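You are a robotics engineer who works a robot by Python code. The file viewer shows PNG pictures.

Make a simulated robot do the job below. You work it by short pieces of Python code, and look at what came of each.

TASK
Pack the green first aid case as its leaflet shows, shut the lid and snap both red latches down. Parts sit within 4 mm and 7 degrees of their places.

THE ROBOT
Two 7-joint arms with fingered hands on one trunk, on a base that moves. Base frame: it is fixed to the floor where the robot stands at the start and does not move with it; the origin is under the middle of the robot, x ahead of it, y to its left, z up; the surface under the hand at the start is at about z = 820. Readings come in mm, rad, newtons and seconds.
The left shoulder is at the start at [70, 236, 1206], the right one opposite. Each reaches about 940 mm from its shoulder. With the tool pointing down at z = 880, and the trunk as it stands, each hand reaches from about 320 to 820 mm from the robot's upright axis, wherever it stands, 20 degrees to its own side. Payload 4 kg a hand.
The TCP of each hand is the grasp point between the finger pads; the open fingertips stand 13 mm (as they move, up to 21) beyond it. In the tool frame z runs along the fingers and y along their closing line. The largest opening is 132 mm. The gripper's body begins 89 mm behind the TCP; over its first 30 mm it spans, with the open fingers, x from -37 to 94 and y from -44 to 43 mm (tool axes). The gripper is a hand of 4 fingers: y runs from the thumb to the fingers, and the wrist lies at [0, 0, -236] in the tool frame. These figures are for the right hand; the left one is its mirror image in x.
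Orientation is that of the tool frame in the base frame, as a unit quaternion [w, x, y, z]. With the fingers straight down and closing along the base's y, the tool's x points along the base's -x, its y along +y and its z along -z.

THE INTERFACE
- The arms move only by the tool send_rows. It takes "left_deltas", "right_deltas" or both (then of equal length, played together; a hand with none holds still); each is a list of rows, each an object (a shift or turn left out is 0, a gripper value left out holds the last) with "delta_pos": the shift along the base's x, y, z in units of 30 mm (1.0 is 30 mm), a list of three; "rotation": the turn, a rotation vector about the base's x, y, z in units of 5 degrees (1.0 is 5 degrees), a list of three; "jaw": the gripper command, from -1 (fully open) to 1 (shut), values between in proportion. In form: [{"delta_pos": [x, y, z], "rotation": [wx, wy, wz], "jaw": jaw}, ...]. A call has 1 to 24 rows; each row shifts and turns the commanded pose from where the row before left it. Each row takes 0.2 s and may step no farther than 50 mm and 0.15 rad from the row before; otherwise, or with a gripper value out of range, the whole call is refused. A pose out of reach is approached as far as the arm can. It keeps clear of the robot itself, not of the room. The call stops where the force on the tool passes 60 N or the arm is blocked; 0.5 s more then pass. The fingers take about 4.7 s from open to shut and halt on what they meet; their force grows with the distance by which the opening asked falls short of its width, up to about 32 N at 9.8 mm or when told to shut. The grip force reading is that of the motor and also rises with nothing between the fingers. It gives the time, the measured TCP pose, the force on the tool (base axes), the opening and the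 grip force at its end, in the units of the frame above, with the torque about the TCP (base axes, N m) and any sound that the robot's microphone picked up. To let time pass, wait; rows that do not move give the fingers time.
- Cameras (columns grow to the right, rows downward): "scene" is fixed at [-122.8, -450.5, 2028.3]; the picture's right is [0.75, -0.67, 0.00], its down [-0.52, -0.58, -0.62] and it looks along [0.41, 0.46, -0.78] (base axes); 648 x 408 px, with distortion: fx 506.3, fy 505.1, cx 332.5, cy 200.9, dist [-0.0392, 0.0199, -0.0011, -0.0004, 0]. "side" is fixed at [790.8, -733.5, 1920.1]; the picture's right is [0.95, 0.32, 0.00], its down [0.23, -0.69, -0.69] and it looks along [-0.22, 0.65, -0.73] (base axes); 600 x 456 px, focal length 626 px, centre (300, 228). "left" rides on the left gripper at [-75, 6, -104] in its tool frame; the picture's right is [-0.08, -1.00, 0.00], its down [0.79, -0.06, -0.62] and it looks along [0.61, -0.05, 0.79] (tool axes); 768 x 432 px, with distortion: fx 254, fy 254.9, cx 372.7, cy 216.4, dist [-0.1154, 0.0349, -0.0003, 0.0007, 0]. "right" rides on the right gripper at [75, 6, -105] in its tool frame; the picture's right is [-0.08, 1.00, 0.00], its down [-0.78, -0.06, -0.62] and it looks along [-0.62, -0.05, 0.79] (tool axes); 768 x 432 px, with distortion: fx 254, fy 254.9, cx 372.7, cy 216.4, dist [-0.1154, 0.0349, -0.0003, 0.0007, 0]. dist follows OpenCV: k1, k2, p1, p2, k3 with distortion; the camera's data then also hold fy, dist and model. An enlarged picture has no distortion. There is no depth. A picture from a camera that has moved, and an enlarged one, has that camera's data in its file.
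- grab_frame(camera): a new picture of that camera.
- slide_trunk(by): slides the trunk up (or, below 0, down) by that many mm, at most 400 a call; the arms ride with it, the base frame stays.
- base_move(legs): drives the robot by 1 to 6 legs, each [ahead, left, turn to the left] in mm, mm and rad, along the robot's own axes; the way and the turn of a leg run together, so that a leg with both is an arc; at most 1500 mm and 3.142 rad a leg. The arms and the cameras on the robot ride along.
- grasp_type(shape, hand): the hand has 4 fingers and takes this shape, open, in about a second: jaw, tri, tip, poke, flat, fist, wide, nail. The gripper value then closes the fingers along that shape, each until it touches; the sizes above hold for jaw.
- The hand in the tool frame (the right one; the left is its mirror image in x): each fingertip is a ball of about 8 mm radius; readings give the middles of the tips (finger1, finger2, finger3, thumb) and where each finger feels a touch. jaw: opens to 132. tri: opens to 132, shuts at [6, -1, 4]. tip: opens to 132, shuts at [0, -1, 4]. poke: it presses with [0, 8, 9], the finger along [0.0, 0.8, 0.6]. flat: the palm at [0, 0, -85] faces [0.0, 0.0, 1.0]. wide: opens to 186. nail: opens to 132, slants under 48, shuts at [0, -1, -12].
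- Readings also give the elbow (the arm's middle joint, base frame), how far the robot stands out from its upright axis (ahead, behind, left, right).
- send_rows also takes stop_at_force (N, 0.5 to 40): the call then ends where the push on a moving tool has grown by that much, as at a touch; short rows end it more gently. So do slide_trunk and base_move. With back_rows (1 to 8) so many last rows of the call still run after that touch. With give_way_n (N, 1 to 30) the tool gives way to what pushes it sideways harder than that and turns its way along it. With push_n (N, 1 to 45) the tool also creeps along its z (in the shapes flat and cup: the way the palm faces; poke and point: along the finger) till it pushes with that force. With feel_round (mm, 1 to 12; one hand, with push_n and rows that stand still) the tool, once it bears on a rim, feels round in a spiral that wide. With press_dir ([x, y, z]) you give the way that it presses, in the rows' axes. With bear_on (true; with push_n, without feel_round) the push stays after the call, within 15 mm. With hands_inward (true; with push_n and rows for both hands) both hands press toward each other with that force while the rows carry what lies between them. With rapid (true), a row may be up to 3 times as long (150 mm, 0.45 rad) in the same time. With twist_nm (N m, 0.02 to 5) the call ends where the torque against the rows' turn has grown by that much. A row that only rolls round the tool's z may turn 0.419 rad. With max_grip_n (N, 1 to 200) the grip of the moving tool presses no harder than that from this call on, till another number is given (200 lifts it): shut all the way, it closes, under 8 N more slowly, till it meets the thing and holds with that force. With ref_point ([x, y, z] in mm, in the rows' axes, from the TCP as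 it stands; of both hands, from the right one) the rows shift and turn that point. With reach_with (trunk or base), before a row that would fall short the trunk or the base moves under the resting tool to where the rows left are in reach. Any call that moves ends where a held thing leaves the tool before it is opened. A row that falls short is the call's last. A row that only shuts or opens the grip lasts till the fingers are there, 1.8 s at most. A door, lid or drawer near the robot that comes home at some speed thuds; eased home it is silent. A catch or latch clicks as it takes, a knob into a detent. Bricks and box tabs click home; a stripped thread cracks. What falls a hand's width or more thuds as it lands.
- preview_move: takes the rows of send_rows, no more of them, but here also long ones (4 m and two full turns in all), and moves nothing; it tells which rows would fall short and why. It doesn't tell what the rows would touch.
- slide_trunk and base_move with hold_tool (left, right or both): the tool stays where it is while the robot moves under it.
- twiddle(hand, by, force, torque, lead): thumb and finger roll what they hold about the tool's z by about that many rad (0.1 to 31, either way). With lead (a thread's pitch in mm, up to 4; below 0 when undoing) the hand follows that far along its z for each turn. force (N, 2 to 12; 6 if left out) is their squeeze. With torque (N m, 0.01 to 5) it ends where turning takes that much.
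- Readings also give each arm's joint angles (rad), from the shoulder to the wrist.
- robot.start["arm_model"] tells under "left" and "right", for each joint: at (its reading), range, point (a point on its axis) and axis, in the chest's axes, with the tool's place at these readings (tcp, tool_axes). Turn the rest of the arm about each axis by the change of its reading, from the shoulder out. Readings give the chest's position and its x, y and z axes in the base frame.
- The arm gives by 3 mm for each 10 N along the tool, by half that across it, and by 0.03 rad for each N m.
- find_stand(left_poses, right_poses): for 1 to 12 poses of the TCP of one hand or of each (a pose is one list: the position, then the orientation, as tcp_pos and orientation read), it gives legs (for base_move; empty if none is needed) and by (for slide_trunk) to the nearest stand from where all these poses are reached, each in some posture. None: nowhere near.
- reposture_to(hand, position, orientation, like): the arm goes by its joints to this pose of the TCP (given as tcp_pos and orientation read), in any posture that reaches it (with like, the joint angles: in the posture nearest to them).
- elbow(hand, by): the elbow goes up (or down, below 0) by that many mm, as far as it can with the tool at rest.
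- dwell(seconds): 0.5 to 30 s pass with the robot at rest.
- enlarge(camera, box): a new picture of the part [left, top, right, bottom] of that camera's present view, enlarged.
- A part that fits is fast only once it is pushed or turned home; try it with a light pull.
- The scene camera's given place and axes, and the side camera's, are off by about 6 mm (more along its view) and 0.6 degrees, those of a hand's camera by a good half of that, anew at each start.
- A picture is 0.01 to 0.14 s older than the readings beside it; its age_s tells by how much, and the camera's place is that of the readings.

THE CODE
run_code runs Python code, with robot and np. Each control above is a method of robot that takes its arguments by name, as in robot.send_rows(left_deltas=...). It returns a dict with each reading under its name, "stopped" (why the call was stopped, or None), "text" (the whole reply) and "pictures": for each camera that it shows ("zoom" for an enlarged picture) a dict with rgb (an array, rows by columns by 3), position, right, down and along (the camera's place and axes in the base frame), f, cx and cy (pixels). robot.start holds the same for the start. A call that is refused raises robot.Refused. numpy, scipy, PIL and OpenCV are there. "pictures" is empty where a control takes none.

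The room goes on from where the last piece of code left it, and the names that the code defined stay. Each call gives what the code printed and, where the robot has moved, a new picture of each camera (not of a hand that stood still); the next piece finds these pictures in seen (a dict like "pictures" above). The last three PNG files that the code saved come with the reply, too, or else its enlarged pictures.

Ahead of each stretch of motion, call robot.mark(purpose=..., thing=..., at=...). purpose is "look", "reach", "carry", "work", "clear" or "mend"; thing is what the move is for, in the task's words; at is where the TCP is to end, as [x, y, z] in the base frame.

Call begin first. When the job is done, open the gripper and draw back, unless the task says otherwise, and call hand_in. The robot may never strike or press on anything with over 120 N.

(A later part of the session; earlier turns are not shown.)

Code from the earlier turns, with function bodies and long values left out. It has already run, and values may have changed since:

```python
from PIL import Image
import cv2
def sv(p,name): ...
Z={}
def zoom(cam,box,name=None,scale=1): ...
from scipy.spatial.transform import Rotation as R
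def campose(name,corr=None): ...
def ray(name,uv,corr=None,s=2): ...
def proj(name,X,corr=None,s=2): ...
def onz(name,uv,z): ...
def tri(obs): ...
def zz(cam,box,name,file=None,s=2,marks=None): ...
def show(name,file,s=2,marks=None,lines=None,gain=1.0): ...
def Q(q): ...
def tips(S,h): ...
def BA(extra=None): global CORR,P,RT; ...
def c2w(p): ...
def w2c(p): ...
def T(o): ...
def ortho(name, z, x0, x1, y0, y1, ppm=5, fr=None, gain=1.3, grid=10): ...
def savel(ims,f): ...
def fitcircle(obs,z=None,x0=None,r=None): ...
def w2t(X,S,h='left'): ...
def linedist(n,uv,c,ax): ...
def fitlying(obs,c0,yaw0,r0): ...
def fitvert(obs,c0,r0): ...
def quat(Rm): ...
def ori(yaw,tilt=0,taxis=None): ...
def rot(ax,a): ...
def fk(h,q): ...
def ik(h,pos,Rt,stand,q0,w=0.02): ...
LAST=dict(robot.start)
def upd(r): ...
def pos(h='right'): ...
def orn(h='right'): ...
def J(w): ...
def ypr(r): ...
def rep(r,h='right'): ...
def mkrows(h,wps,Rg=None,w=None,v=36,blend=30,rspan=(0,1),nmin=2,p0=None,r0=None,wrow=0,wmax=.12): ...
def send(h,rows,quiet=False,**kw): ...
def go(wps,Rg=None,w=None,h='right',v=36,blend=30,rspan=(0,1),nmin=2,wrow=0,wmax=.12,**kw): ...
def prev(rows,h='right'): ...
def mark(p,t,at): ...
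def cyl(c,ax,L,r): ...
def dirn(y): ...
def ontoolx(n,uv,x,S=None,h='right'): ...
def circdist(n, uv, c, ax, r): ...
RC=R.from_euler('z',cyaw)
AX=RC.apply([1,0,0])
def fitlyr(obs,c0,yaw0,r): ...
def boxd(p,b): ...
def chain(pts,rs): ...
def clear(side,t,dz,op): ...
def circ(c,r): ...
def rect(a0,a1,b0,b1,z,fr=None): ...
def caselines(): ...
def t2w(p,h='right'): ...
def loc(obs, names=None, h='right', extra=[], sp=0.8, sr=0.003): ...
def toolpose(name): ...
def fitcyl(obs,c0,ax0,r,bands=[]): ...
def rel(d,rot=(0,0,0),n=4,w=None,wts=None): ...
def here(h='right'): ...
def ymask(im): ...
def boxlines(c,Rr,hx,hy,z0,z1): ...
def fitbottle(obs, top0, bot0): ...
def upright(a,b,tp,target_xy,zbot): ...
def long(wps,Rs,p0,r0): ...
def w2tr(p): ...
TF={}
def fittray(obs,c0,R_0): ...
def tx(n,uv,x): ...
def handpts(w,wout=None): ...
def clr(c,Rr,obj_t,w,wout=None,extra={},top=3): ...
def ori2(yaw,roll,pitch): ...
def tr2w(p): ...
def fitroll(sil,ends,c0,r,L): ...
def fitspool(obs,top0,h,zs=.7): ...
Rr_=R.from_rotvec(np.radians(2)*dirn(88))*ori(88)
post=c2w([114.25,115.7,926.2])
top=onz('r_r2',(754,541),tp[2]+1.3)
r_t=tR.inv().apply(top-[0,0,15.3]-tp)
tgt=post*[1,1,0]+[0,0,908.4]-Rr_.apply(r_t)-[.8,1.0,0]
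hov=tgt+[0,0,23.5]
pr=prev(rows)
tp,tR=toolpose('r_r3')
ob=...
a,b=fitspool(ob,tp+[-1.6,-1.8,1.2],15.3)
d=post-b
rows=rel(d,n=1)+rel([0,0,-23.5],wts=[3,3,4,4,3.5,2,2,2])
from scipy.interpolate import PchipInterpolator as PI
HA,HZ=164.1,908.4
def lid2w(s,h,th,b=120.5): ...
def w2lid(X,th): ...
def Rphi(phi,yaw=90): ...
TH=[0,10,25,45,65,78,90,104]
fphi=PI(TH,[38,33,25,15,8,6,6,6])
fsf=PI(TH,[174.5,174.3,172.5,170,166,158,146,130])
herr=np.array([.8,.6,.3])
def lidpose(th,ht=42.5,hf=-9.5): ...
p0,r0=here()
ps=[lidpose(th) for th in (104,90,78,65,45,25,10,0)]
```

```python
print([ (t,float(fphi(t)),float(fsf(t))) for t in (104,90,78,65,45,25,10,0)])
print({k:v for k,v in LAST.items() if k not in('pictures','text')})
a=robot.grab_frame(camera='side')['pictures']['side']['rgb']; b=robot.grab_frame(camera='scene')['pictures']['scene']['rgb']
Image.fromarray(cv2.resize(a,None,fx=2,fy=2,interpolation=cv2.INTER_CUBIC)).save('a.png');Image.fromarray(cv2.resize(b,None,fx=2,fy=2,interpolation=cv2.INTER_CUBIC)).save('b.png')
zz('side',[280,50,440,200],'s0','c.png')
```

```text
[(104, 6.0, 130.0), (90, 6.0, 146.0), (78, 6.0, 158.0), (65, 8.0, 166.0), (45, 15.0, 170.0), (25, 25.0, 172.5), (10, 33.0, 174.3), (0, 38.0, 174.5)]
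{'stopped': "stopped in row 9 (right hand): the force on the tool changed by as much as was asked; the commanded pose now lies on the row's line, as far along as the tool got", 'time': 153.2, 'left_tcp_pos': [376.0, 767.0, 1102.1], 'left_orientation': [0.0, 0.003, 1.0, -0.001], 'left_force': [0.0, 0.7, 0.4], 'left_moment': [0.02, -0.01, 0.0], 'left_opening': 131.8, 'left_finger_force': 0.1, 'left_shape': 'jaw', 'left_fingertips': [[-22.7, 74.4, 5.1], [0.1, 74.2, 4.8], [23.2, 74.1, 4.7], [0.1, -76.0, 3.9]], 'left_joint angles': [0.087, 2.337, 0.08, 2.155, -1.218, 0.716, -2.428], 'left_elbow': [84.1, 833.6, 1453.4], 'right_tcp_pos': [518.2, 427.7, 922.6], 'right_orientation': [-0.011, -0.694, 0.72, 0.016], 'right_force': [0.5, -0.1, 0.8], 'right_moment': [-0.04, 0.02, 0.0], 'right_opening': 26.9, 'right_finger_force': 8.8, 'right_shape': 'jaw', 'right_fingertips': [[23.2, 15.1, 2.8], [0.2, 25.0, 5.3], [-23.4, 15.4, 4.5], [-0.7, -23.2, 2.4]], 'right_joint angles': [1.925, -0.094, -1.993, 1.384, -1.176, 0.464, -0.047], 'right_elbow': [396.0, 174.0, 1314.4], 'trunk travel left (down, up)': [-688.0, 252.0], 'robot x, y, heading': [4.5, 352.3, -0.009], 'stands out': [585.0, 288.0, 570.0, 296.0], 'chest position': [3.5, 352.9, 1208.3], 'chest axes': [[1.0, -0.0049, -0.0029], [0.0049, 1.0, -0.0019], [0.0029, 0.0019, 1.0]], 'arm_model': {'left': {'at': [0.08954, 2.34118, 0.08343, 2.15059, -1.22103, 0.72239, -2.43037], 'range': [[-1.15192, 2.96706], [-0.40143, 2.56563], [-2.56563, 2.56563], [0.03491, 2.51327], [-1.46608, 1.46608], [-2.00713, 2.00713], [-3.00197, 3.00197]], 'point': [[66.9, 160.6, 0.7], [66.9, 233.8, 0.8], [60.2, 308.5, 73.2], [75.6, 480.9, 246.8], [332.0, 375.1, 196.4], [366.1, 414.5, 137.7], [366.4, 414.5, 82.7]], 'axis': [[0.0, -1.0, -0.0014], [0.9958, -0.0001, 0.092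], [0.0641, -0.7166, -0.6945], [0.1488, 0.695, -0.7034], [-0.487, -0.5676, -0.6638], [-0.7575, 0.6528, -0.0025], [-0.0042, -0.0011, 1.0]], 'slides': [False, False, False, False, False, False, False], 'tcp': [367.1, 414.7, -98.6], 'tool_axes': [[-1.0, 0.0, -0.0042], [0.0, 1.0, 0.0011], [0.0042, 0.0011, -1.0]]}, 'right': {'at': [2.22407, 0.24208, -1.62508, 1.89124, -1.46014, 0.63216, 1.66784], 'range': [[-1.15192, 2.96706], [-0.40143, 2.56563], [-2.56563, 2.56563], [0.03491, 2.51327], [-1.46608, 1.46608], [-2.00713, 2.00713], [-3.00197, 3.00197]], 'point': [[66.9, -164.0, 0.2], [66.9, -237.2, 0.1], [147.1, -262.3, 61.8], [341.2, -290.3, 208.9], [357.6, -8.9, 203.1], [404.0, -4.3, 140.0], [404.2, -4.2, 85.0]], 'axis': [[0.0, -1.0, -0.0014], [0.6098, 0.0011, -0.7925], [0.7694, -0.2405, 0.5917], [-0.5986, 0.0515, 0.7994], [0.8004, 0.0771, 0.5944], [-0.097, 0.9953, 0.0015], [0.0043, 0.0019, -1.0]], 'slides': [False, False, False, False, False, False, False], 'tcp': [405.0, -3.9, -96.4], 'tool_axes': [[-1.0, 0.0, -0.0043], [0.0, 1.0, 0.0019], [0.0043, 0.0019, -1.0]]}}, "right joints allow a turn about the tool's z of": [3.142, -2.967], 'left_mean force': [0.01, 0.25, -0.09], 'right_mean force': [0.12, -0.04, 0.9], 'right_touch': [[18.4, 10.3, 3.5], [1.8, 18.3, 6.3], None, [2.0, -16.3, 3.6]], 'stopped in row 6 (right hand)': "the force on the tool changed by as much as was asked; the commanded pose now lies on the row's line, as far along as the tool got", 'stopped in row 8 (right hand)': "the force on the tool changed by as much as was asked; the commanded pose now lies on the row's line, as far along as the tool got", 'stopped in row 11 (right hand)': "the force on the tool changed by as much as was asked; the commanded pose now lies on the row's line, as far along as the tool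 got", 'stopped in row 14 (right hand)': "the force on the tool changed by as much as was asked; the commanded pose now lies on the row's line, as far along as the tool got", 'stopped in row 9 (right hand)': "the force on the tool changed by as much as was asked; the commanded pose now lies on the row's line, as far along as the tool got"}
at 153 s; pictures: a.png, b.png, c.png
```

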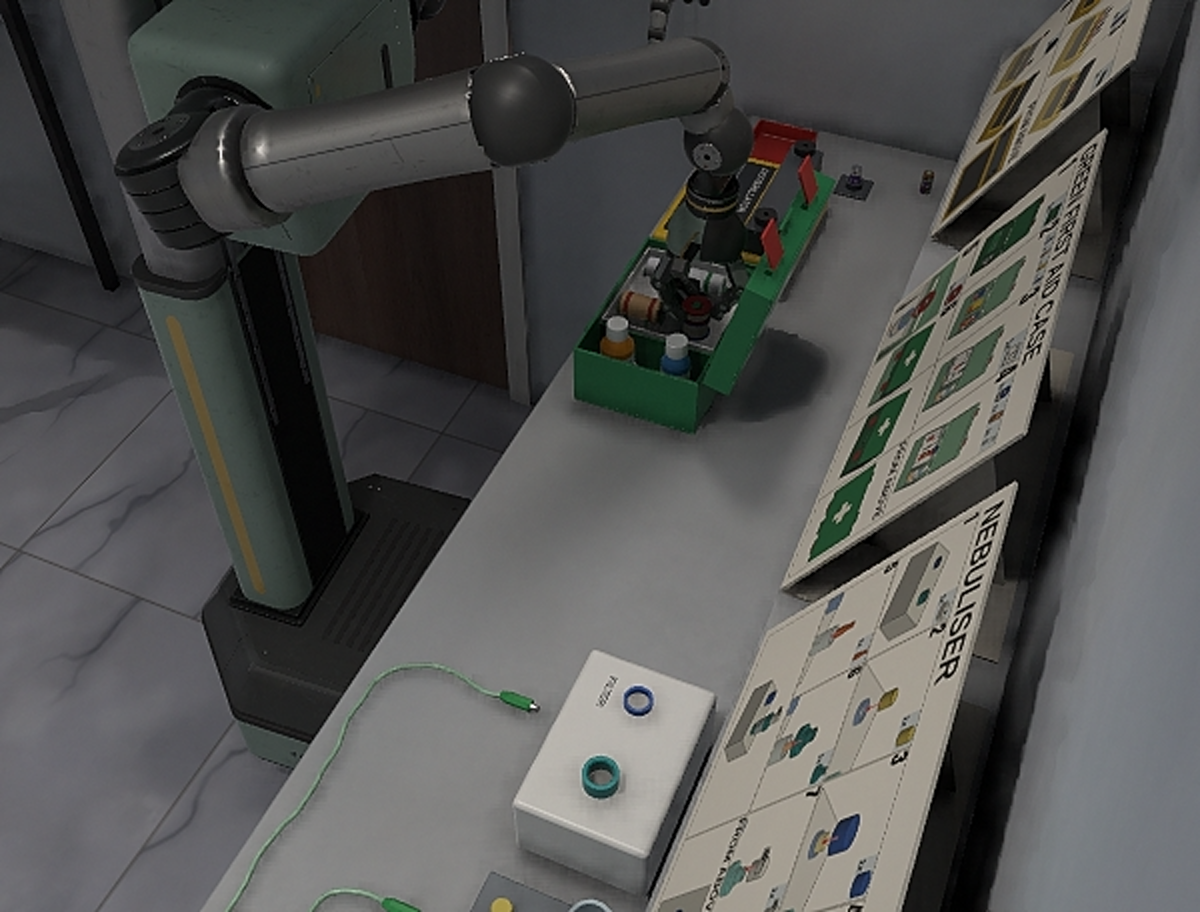

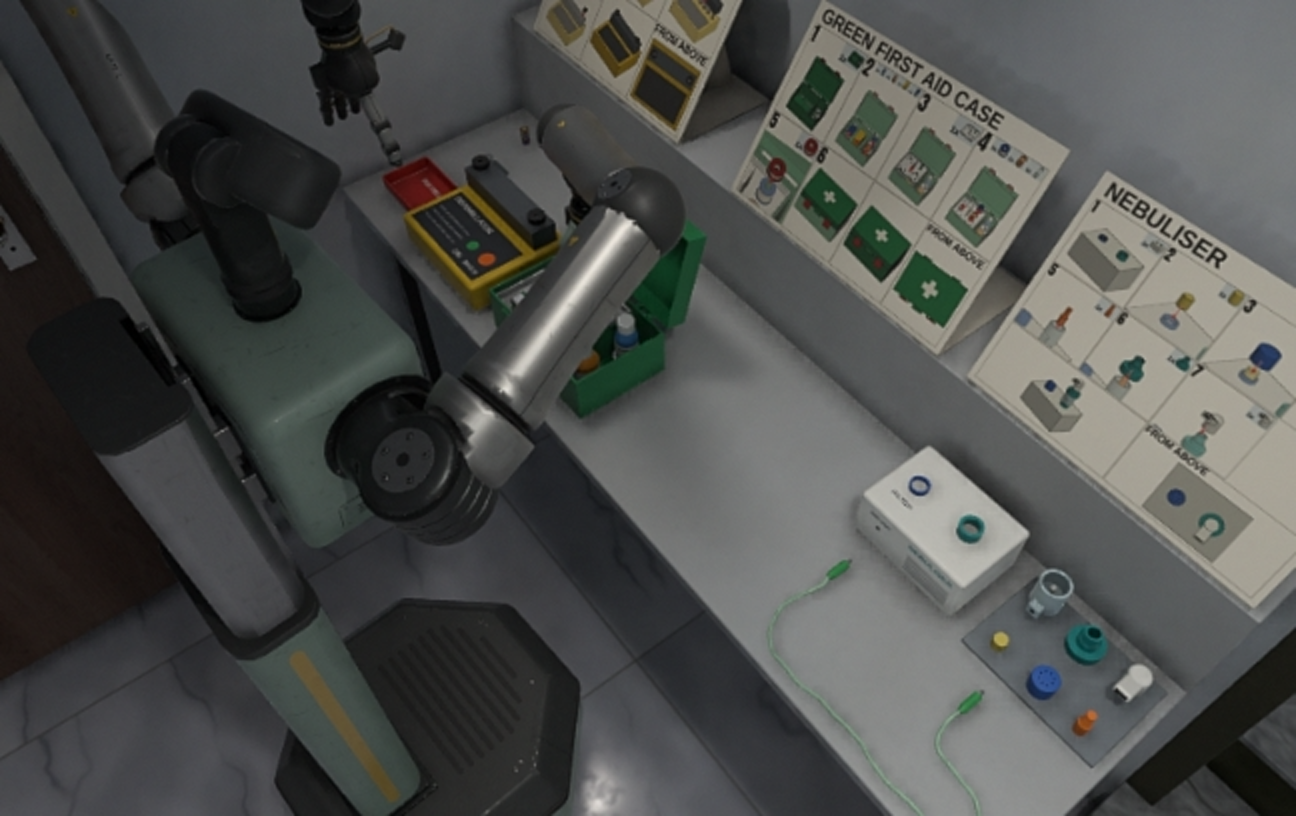

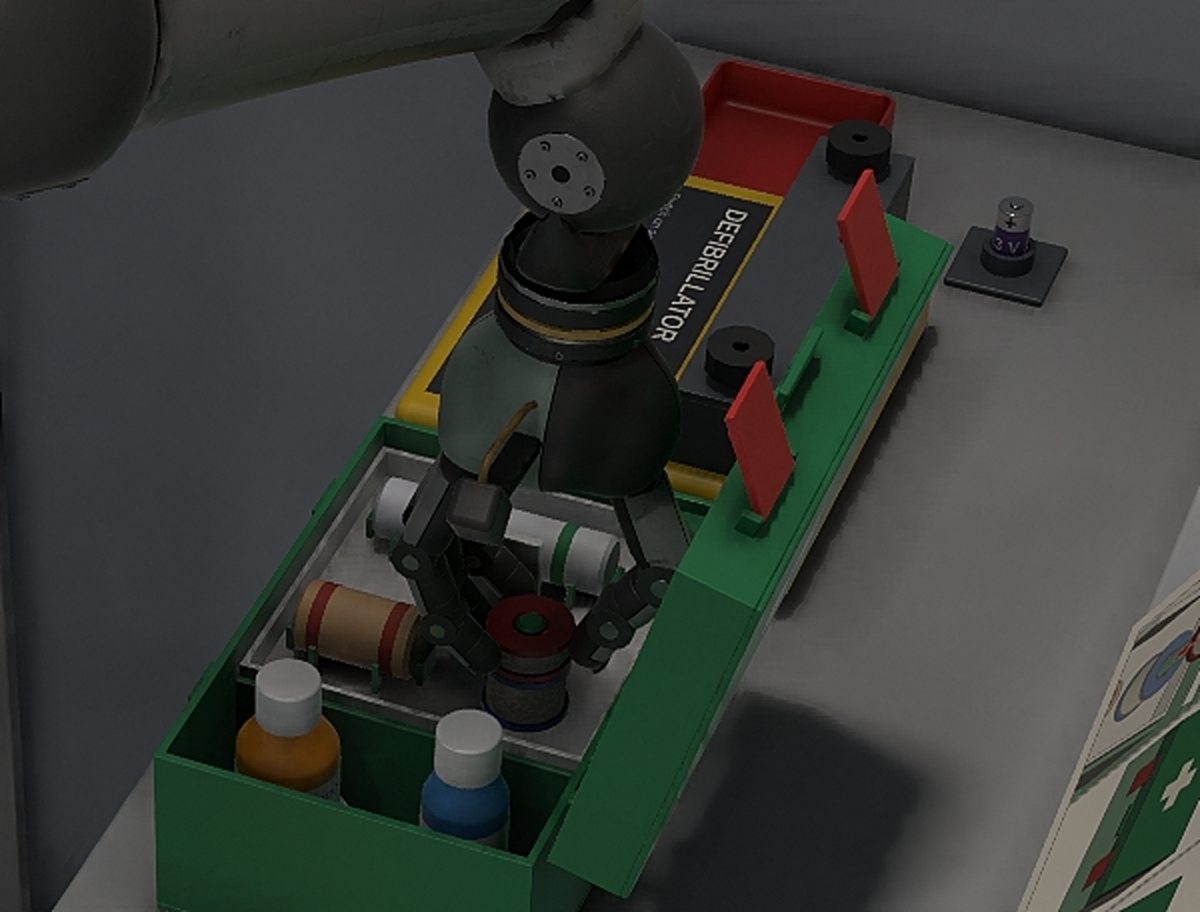

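```python
p0,r0=here('right'); print(p0,w2c(p0),ypr(r0))
def boxd(Pn,lo,hi):
    lo=np.array(lo,float);hi=np.array(hi,float)
    d=np.maximum(lo-Pn,Pn-hi); return np.linalg.norm(np.maximum(d,0),axis=1)+np.minimum(d.max(1),0)
def lidclear(p,Rr,w,th):
    hp,rr,nm=handpts(w); X=p+Rr.apply(hp); L=np.array([w2lid(x,th) for x in X])
    d1=boxd(L,[5.4,0,0],[164,240,32.5])-rr; d2=boxd(L,[164,99.5,.5],[175,142.4,5])-rr
    d=np.minimum(d1,d2)
    return {k:round(float(d[nm==k].min()),1) for k in('th','f1','f2','f3')}
pl,Rl,wl,_=lidpose(103.9); print(pl,w2c(pl),ypr(Rl),wl)
pA=p0-2*AX
wps=[pA+[0,0,70],c2w([135,120,1112]),pl+[4,0,66],pl+[1,0,48]]
rows=mkrows('right',wps,Rl,None,v=36,blend=[30,45,20],rspan=(.25,.9),p0=pA,r0=r0)
p=pA.copy();Rr=r0
for i,q in enumerate(rows):
    p=p+30*np.array(q['delta_pos']);Rr=R.from_rotvec(np.radians(5*np.array(q['rotation'])))*Rr
    w=42 if i<4 else 58
    print(i,np.round(w2c(p),1),lidclear(p,Rr,w,103.9))
for dz in (48,36,24,12,0):
    for da in (0,4,8,12):
        print(dz,da,lidclear(pl+[0,0,dz]+da*AX,Rl,58,103.9))
```

```text
[517.86 428.02 922.54] [115.36 117.94 922.54] [87.82 -0.34  2.09]
[ 613.97  422.37 1044.48] [ 211.62  119.84 1044.48] [85.5  0.  -6. ] 38.32479688713477
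0 [113.4 117.9 928.1] {'th': 0.9, 'f1': 72.6, 'f2': 73.6, 'f3': 74.5}
1 [113.4 117.9 945. ] {'th': 5.0, 'f1': 76.2, 'f2': 77.1, 'f3': 78.0}
2 [113.5 118.  973. ] {'th': 11.5, 'f1': 82.7, 'f2': 83.7, 'f3': 84.6}
3 [ 116.3  118.2 1006.5] {'th': 17.7, 'f1': 88.1, 'f2': 88.9, 'f3': 89.8}
4 [ 121.9  118.7 1039.6] {'th': 19.8, 'f1': 98.1, 'f2': 98.8, 'f3': 99.4}
5 [ 128.   119.3 1072.6] {'th': 27.0, 'f1': 99.9, 'f2': 100.3, 'f3': 100.8}
6 [ 144.   119.8 1101.5] {'th': 23.5, 'f1': 91.1, 'f2': 91.4, 'f3': 91.7}
7 [ 175.4  120.1 1111.2] {'th': 25.1, 'f1': 63.6, 'f2': 63.7, 'f3': 63.8}
8 [ 203.4  120.1 1109.9] {'th': 37.0, 'f1': 37.4, 'f2': 37.3, 'f3': 37.3}
9 [ 213.2  120.  1098. ] {'th': 33.7, 'f1': 23.4, 'f2': 23.3, 'f3': 23.3}
10 [ 212.6  119.9 1092.5] {'th': 28.4, 'f1': 22.4, 'f2': 22.3, 'f3': 22.3}
48 0 {'th': 28.0, 'f1': 23.4, 'f2': 23.3, 'f3': 23.3}
48 4 {'th': 29.8, 'f1': 19.5, 'f2': 19.4, 'f3': 19.4}
48 8 {'th': 32.0, 'f1': 15.7, 'f2': 15.5, 'f3': 15.5}
48 12 {'th': 34.4, 'f1': 11.8, 'f2': 11.7, 'f3': 11.7}
36 0 {'th': 17.6, 'f1': 19.9, 'f2': 19.9, 'f3': 19.9}
36 4 {'th': 20.1, 'f1': 16.0, 'f2': 16.0, 'f3': 16.0}
36 8 {'th': 22.9, 'f1': 12.1, 'f2': 12.1, 'f3': 12.1}
36 12 {'th': 25.9, 'f1': 8.3, 'f2': 8.3, 'f3': 8.3}
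24 0 {'th': 9.2, 'f1': 17.0, 'f2': 17.0, 'f3': 17.0}
24 4 {'th': 12.7, 'f1': 13.1, 'f2': 13.1, 'f3': 13.1}
24 8 {'th': 16.3, 'f1': 9.3, 'f2': 9.3, 'f3': 9.3}
24 12 {'th': 20.1, 'f1': 5.4, 'f2': 5.4, 'f3': 5.4}
12 0 {'th': 6.5, 'f1': 14.1, 'f2': 14.1, 'f3': 14.1}
12 4 {'th': 10.5, 'f1': 10.3, 'f2': 10.3, 'f3': 10.3}
12 8 {'th': 14.5, 'f1': 6.4, 'f2': 6.4, 'f3': 6.4}
12 12 {'th': 18.5, 'f1': 2.5, 'f2': 2.5, 'f3': 2.5}
0 0 {'th': 7.1, 'f1': 11.3, 'f2': 11.3, 'f3': 11.3}
0 4 {'th': 11.1, 'f1': 7.4, 'f2': 7.4, 'f3': 7.4}
0 8 {'th': 15.1, 'f1': 3.5, 'f2': 3.5, 'f3': 3.5}
0 12 {'th': 19.1, 'f1': -0.4, 'f2': -0.4, 'f3': -0.4}
at 153 s; pictures: none, as the robot has not moved
```

```python
mark('clear','red tape spool',pA+[0,0,70])
r=send('right',rel(-2*AX,n=3,w=42),max_grip_n=9,quiet=True)
print(LAST['right_opening'],LAST['right_touch'],LAST['right_force'],LAST['right_fingertips'])
```

```text
42.3 [[18.4, 10.3, 3.5], [1.8, 18.3, 6.3], None, [2.0, -16.3, 3.6]] [0.5, 0.5, 0.8] [[23.6, 28.9, 6.4], [0.3, 29.1, 4.6], [-22.7, 28.0, 4.6], [-0.2, -31.1, 4.2]]
at 155 s; pictures: scene, right, side
```

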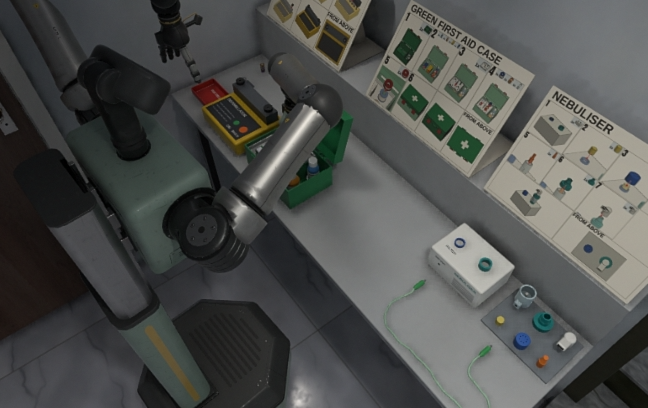

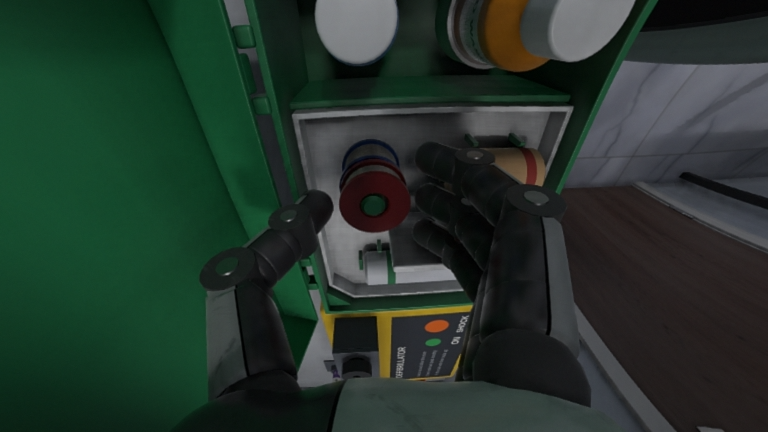

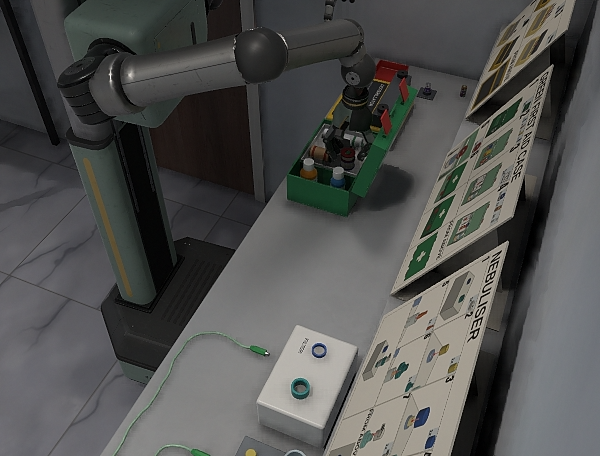

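```python
def upd(r):
    for k in list(LAST):
        if 'touch' in k or k.startswith('stopped in') or 'mean' in k or 'sound' in k or 'heard' in k: del LAST[k]
    for k,v in r.items():
        if k!='pictures': LAST[k]=v
    return r
p0,r0=here('right'); print(w2c(p0))
pc=pl+2*AX
wps=[p0+[0,0,70],c2w([138,120,1108]),pc+[4,0,62],pc]
rows=mkrows('right',wps,Rl,58,v=32,blend=[30,45,28],rspan=(.2,.7),p0=p0,r0=r0,wrow=4)
p=p0.copy();Rr=r0
for i,q in enumerate(rows):
    p=p+30*np.array(q['delta_pos']);Rr=R.from_rotvec(np.radians(5*np.array(q['rotation'])))*Rr
    print(i,np.round(w2c(p),1),lidclear(p,Rr,42 if i<4 else 58,103.9))
prev(rows)
```

```text
[113.81 117.94 921.76]
0 [113.8 117.9 926.9] {'th': 0.2, 'f1': 72.0, 'f2': 73.0, 'f3': 73.9}
1 [113.8 117.9 942.2] {'th': 3.9, 'f1': 75.0, 'f2': 76.0, 'f3': 76.9}
2 [113.9 117.9 967.7] {'th': 10.0, 'f1': 81.1, 'f2': 82.1, 'f3': 83.0}
3 [116.1 118.1 998.3] {'th': 15.9, 'f1': 86.2, 'f2': 87.1, 'f3': 87.9}
4 [ 121.4  118.6 1028.5] {'th': 17.2, 'f1': 95.8, 'f2': 96.5, 'f3': 97.1}
5 [ 127.7  119.1 1058.5] {'th': 23.7, 'f1': 96.7, 'f2': 97.2, 'f3': 97.7}
6 [ 137.7  119.6 1087.2] {'th': 21.9, 'f1': 93.7, 'f2': 94.0, 'f3': 94.3}
7 [ 161.5  120.  1105.3] {'th': 19.1, 'f1': 75.2, 'f2': 75.3, 'f3': 75.3}
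8 [ 192.   120.1 1106.9] {'th': 27.6, 'f1': 46.3, 'f2': 46.3, 'f3': 46.3}
9 [ 214.9  120.1 1090.3] {'th': 27.6, 'f1': 19.7, 'f2': 19.6, 'f3': 19.6}
10 [ 214.9  119.9 1064.9] {'th': 10.7, 'f1': 12.9, 'f2': 12.9, 'f3': 12.9}
11 [ 213.9  119.9 1049.6] {'th': 9.2, 'f1': 10.2, 'f2': 10.2, 'f3': 10.2}
12 [ 213.6  119.8 1044.5] {'th': 9.1, 'f1': 9.3, 'f2': 9.3, 'f3': 9.3}
13 every row is in reach
right fingertips at the last pose, as now bent (base frame): [[586.0, 401.0, 1037.0], [588.0, 424.0, 1038.0], [591.0, 447.0, 1038.0], [647.0, 420.0, 1045.0]]
at 155 s; pictures: scene, side
```

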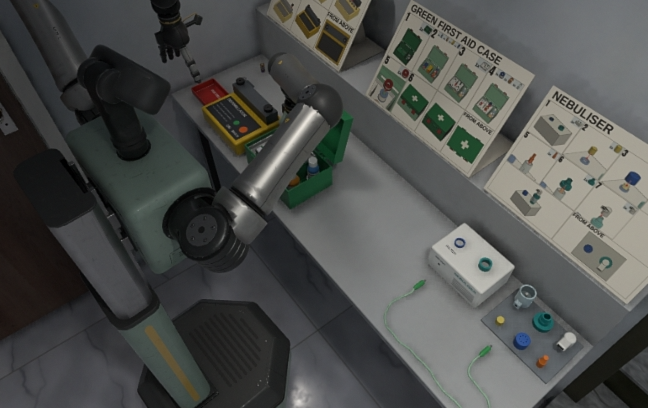

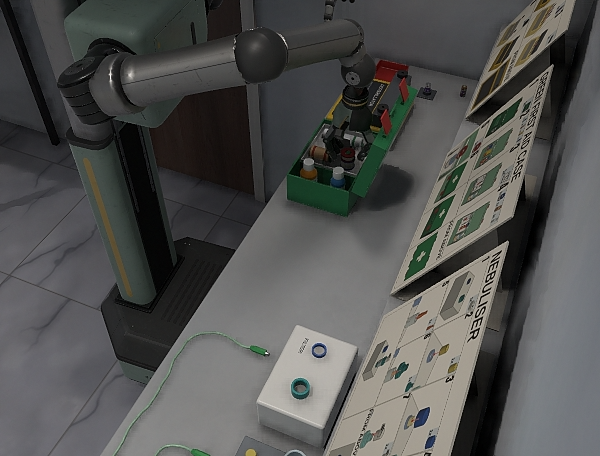

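```python
rows=mkrows('right',wps,Rl,58,v=27,blend=[30,45,26],rspan=(.2,.7),p0=p0,r0=r0,wrow=4)
mark('reach','lid of the green first aid case',pc)
r=send('right',rows)
def lidlines(th,lat=55):
    L=[]
    for h in (0,32.5): L.append([lid2w(s,h,th,b) for s,b in [(5.4,0),(164,0),(164,240),(5.4,240),(5.4,0)]])
    L.append([lid2w(s,3,th,b) for s,b in [(164,99.5),(175,99.5),(175,142.4),(164,142.4)]])
    return L
zz('side',[280,50,440,200],'s0'); show('s0','a.png',2,tips(LAST,'right'),lidlines(103.9),1.3)
zz('side',[280,100,390,200],'s1'); show('s1','b.png',2,None,caselines(),1.3)
zz('right',[180,0,768,432],'r0'); show('r0','c.png',2,None,None,1.3)
```

```text
stopped None t 158.9
right pos [ 617.4  421.7 1046.6] ypr [85.69  0.09 -6.17] F [0.2, -0.1, 0.5] M [0.01, -0.01, 0.01] open 57.3 grip 0.1
tips [[23.4, 37.6, 6.3], [0.5, 37.1, 5.5], [-22.2, 35.9, 5.7], [0.0, -38.6, 2.9]] q [2.149, -0.232, -2.168, 1.037, -1.187, 0.742, -0.229] elbow [358.5, 215.5, 1376.0]
at 159 s; pictures: scene, right, side, a.png, b.png, c.png
```

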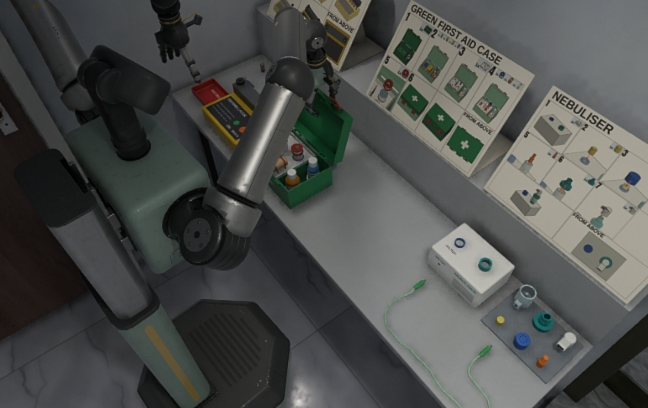

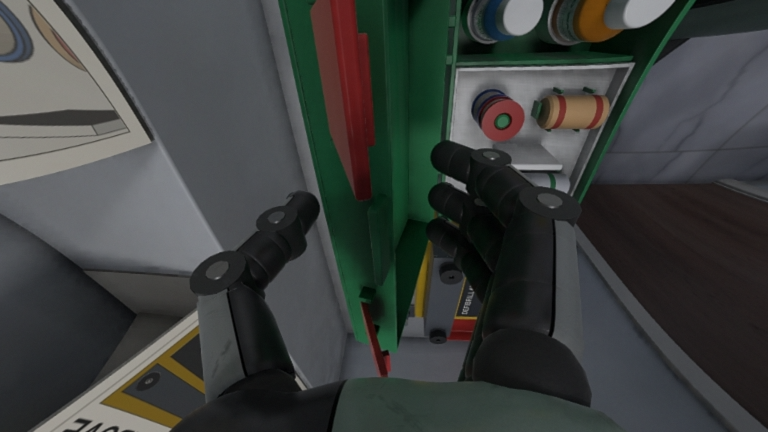

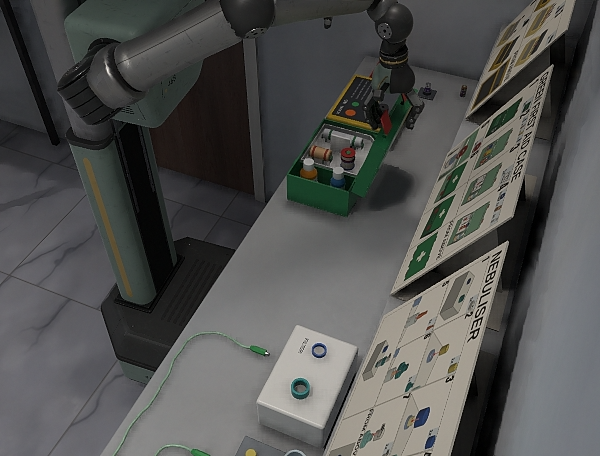

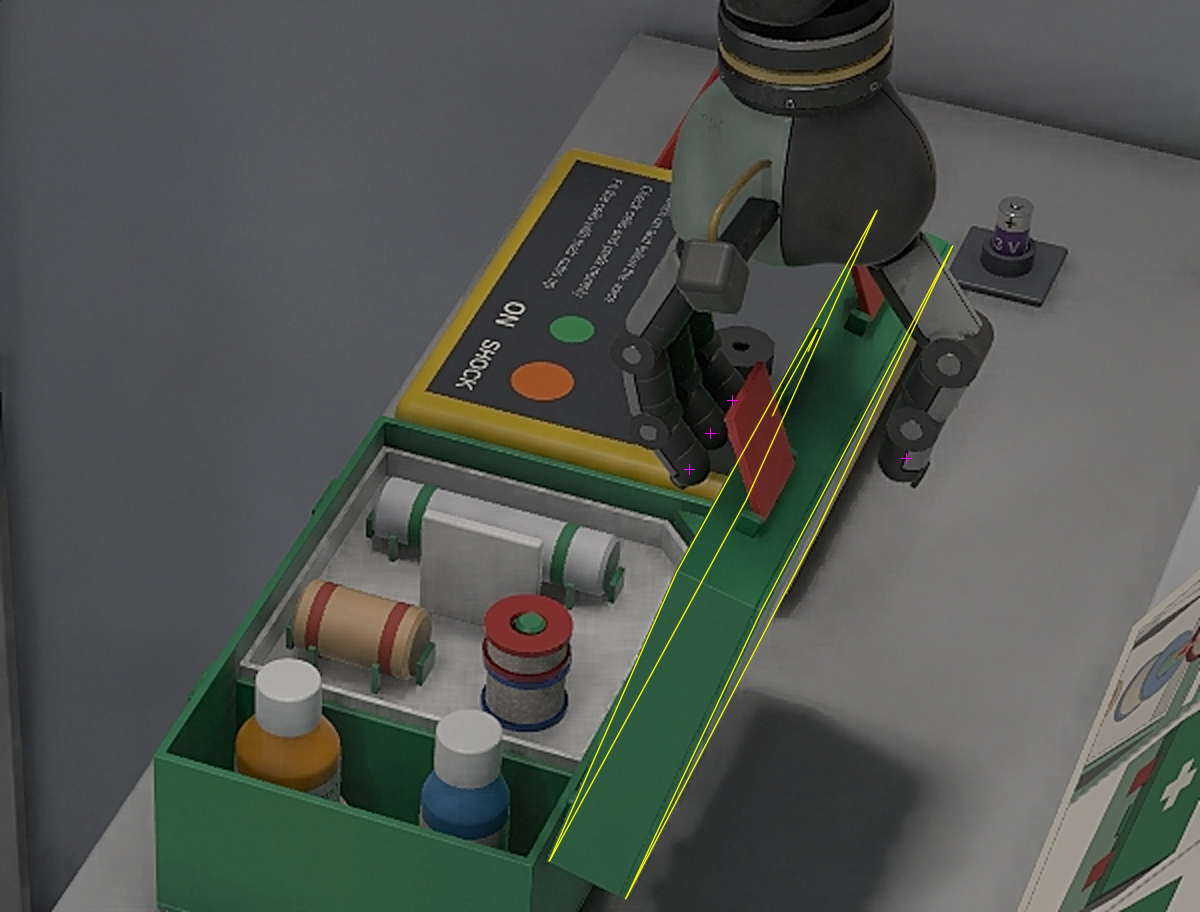

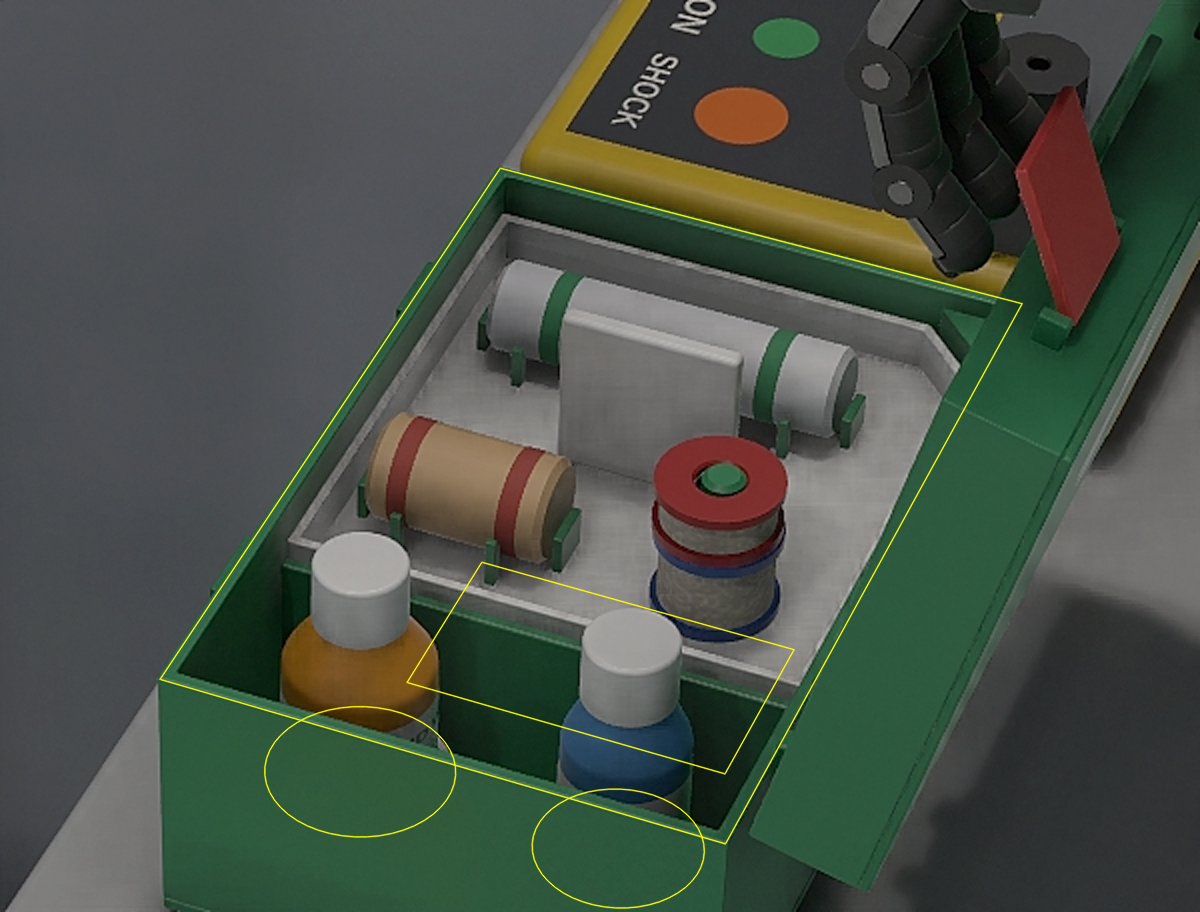

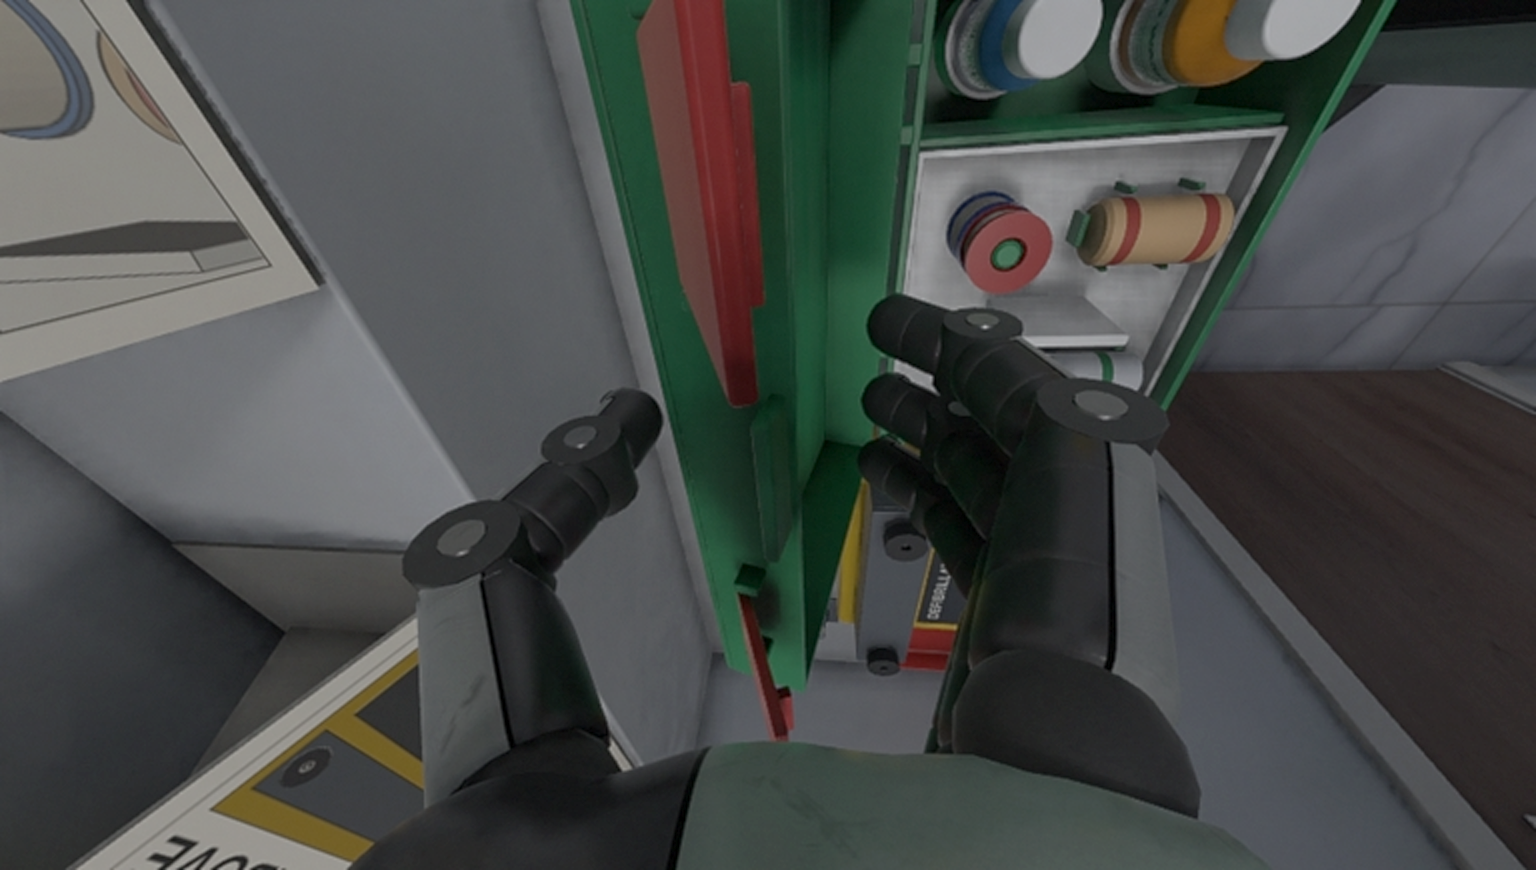

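```python
zz('scene',[395,20,530,125],'l0'); show('l0','a.png',2,None,None,1.1)
zz('scene',[360,60,510,170],'l1'); show('l1','b.png',2,None,None,1.1)
zz('side',[425,140,535,250],'l2'); im=Image.fromarray(cv2.resize(Z['l2']['rgb'],None,fx=2,fy=2,interpolation=cv2.INTER_CUBIC)).rotate(110,expand=True,resample=Image.BICUBIC); im.save('c.png')
```

```text
at 159 s; pictures: a.png, b.png, c.png
```

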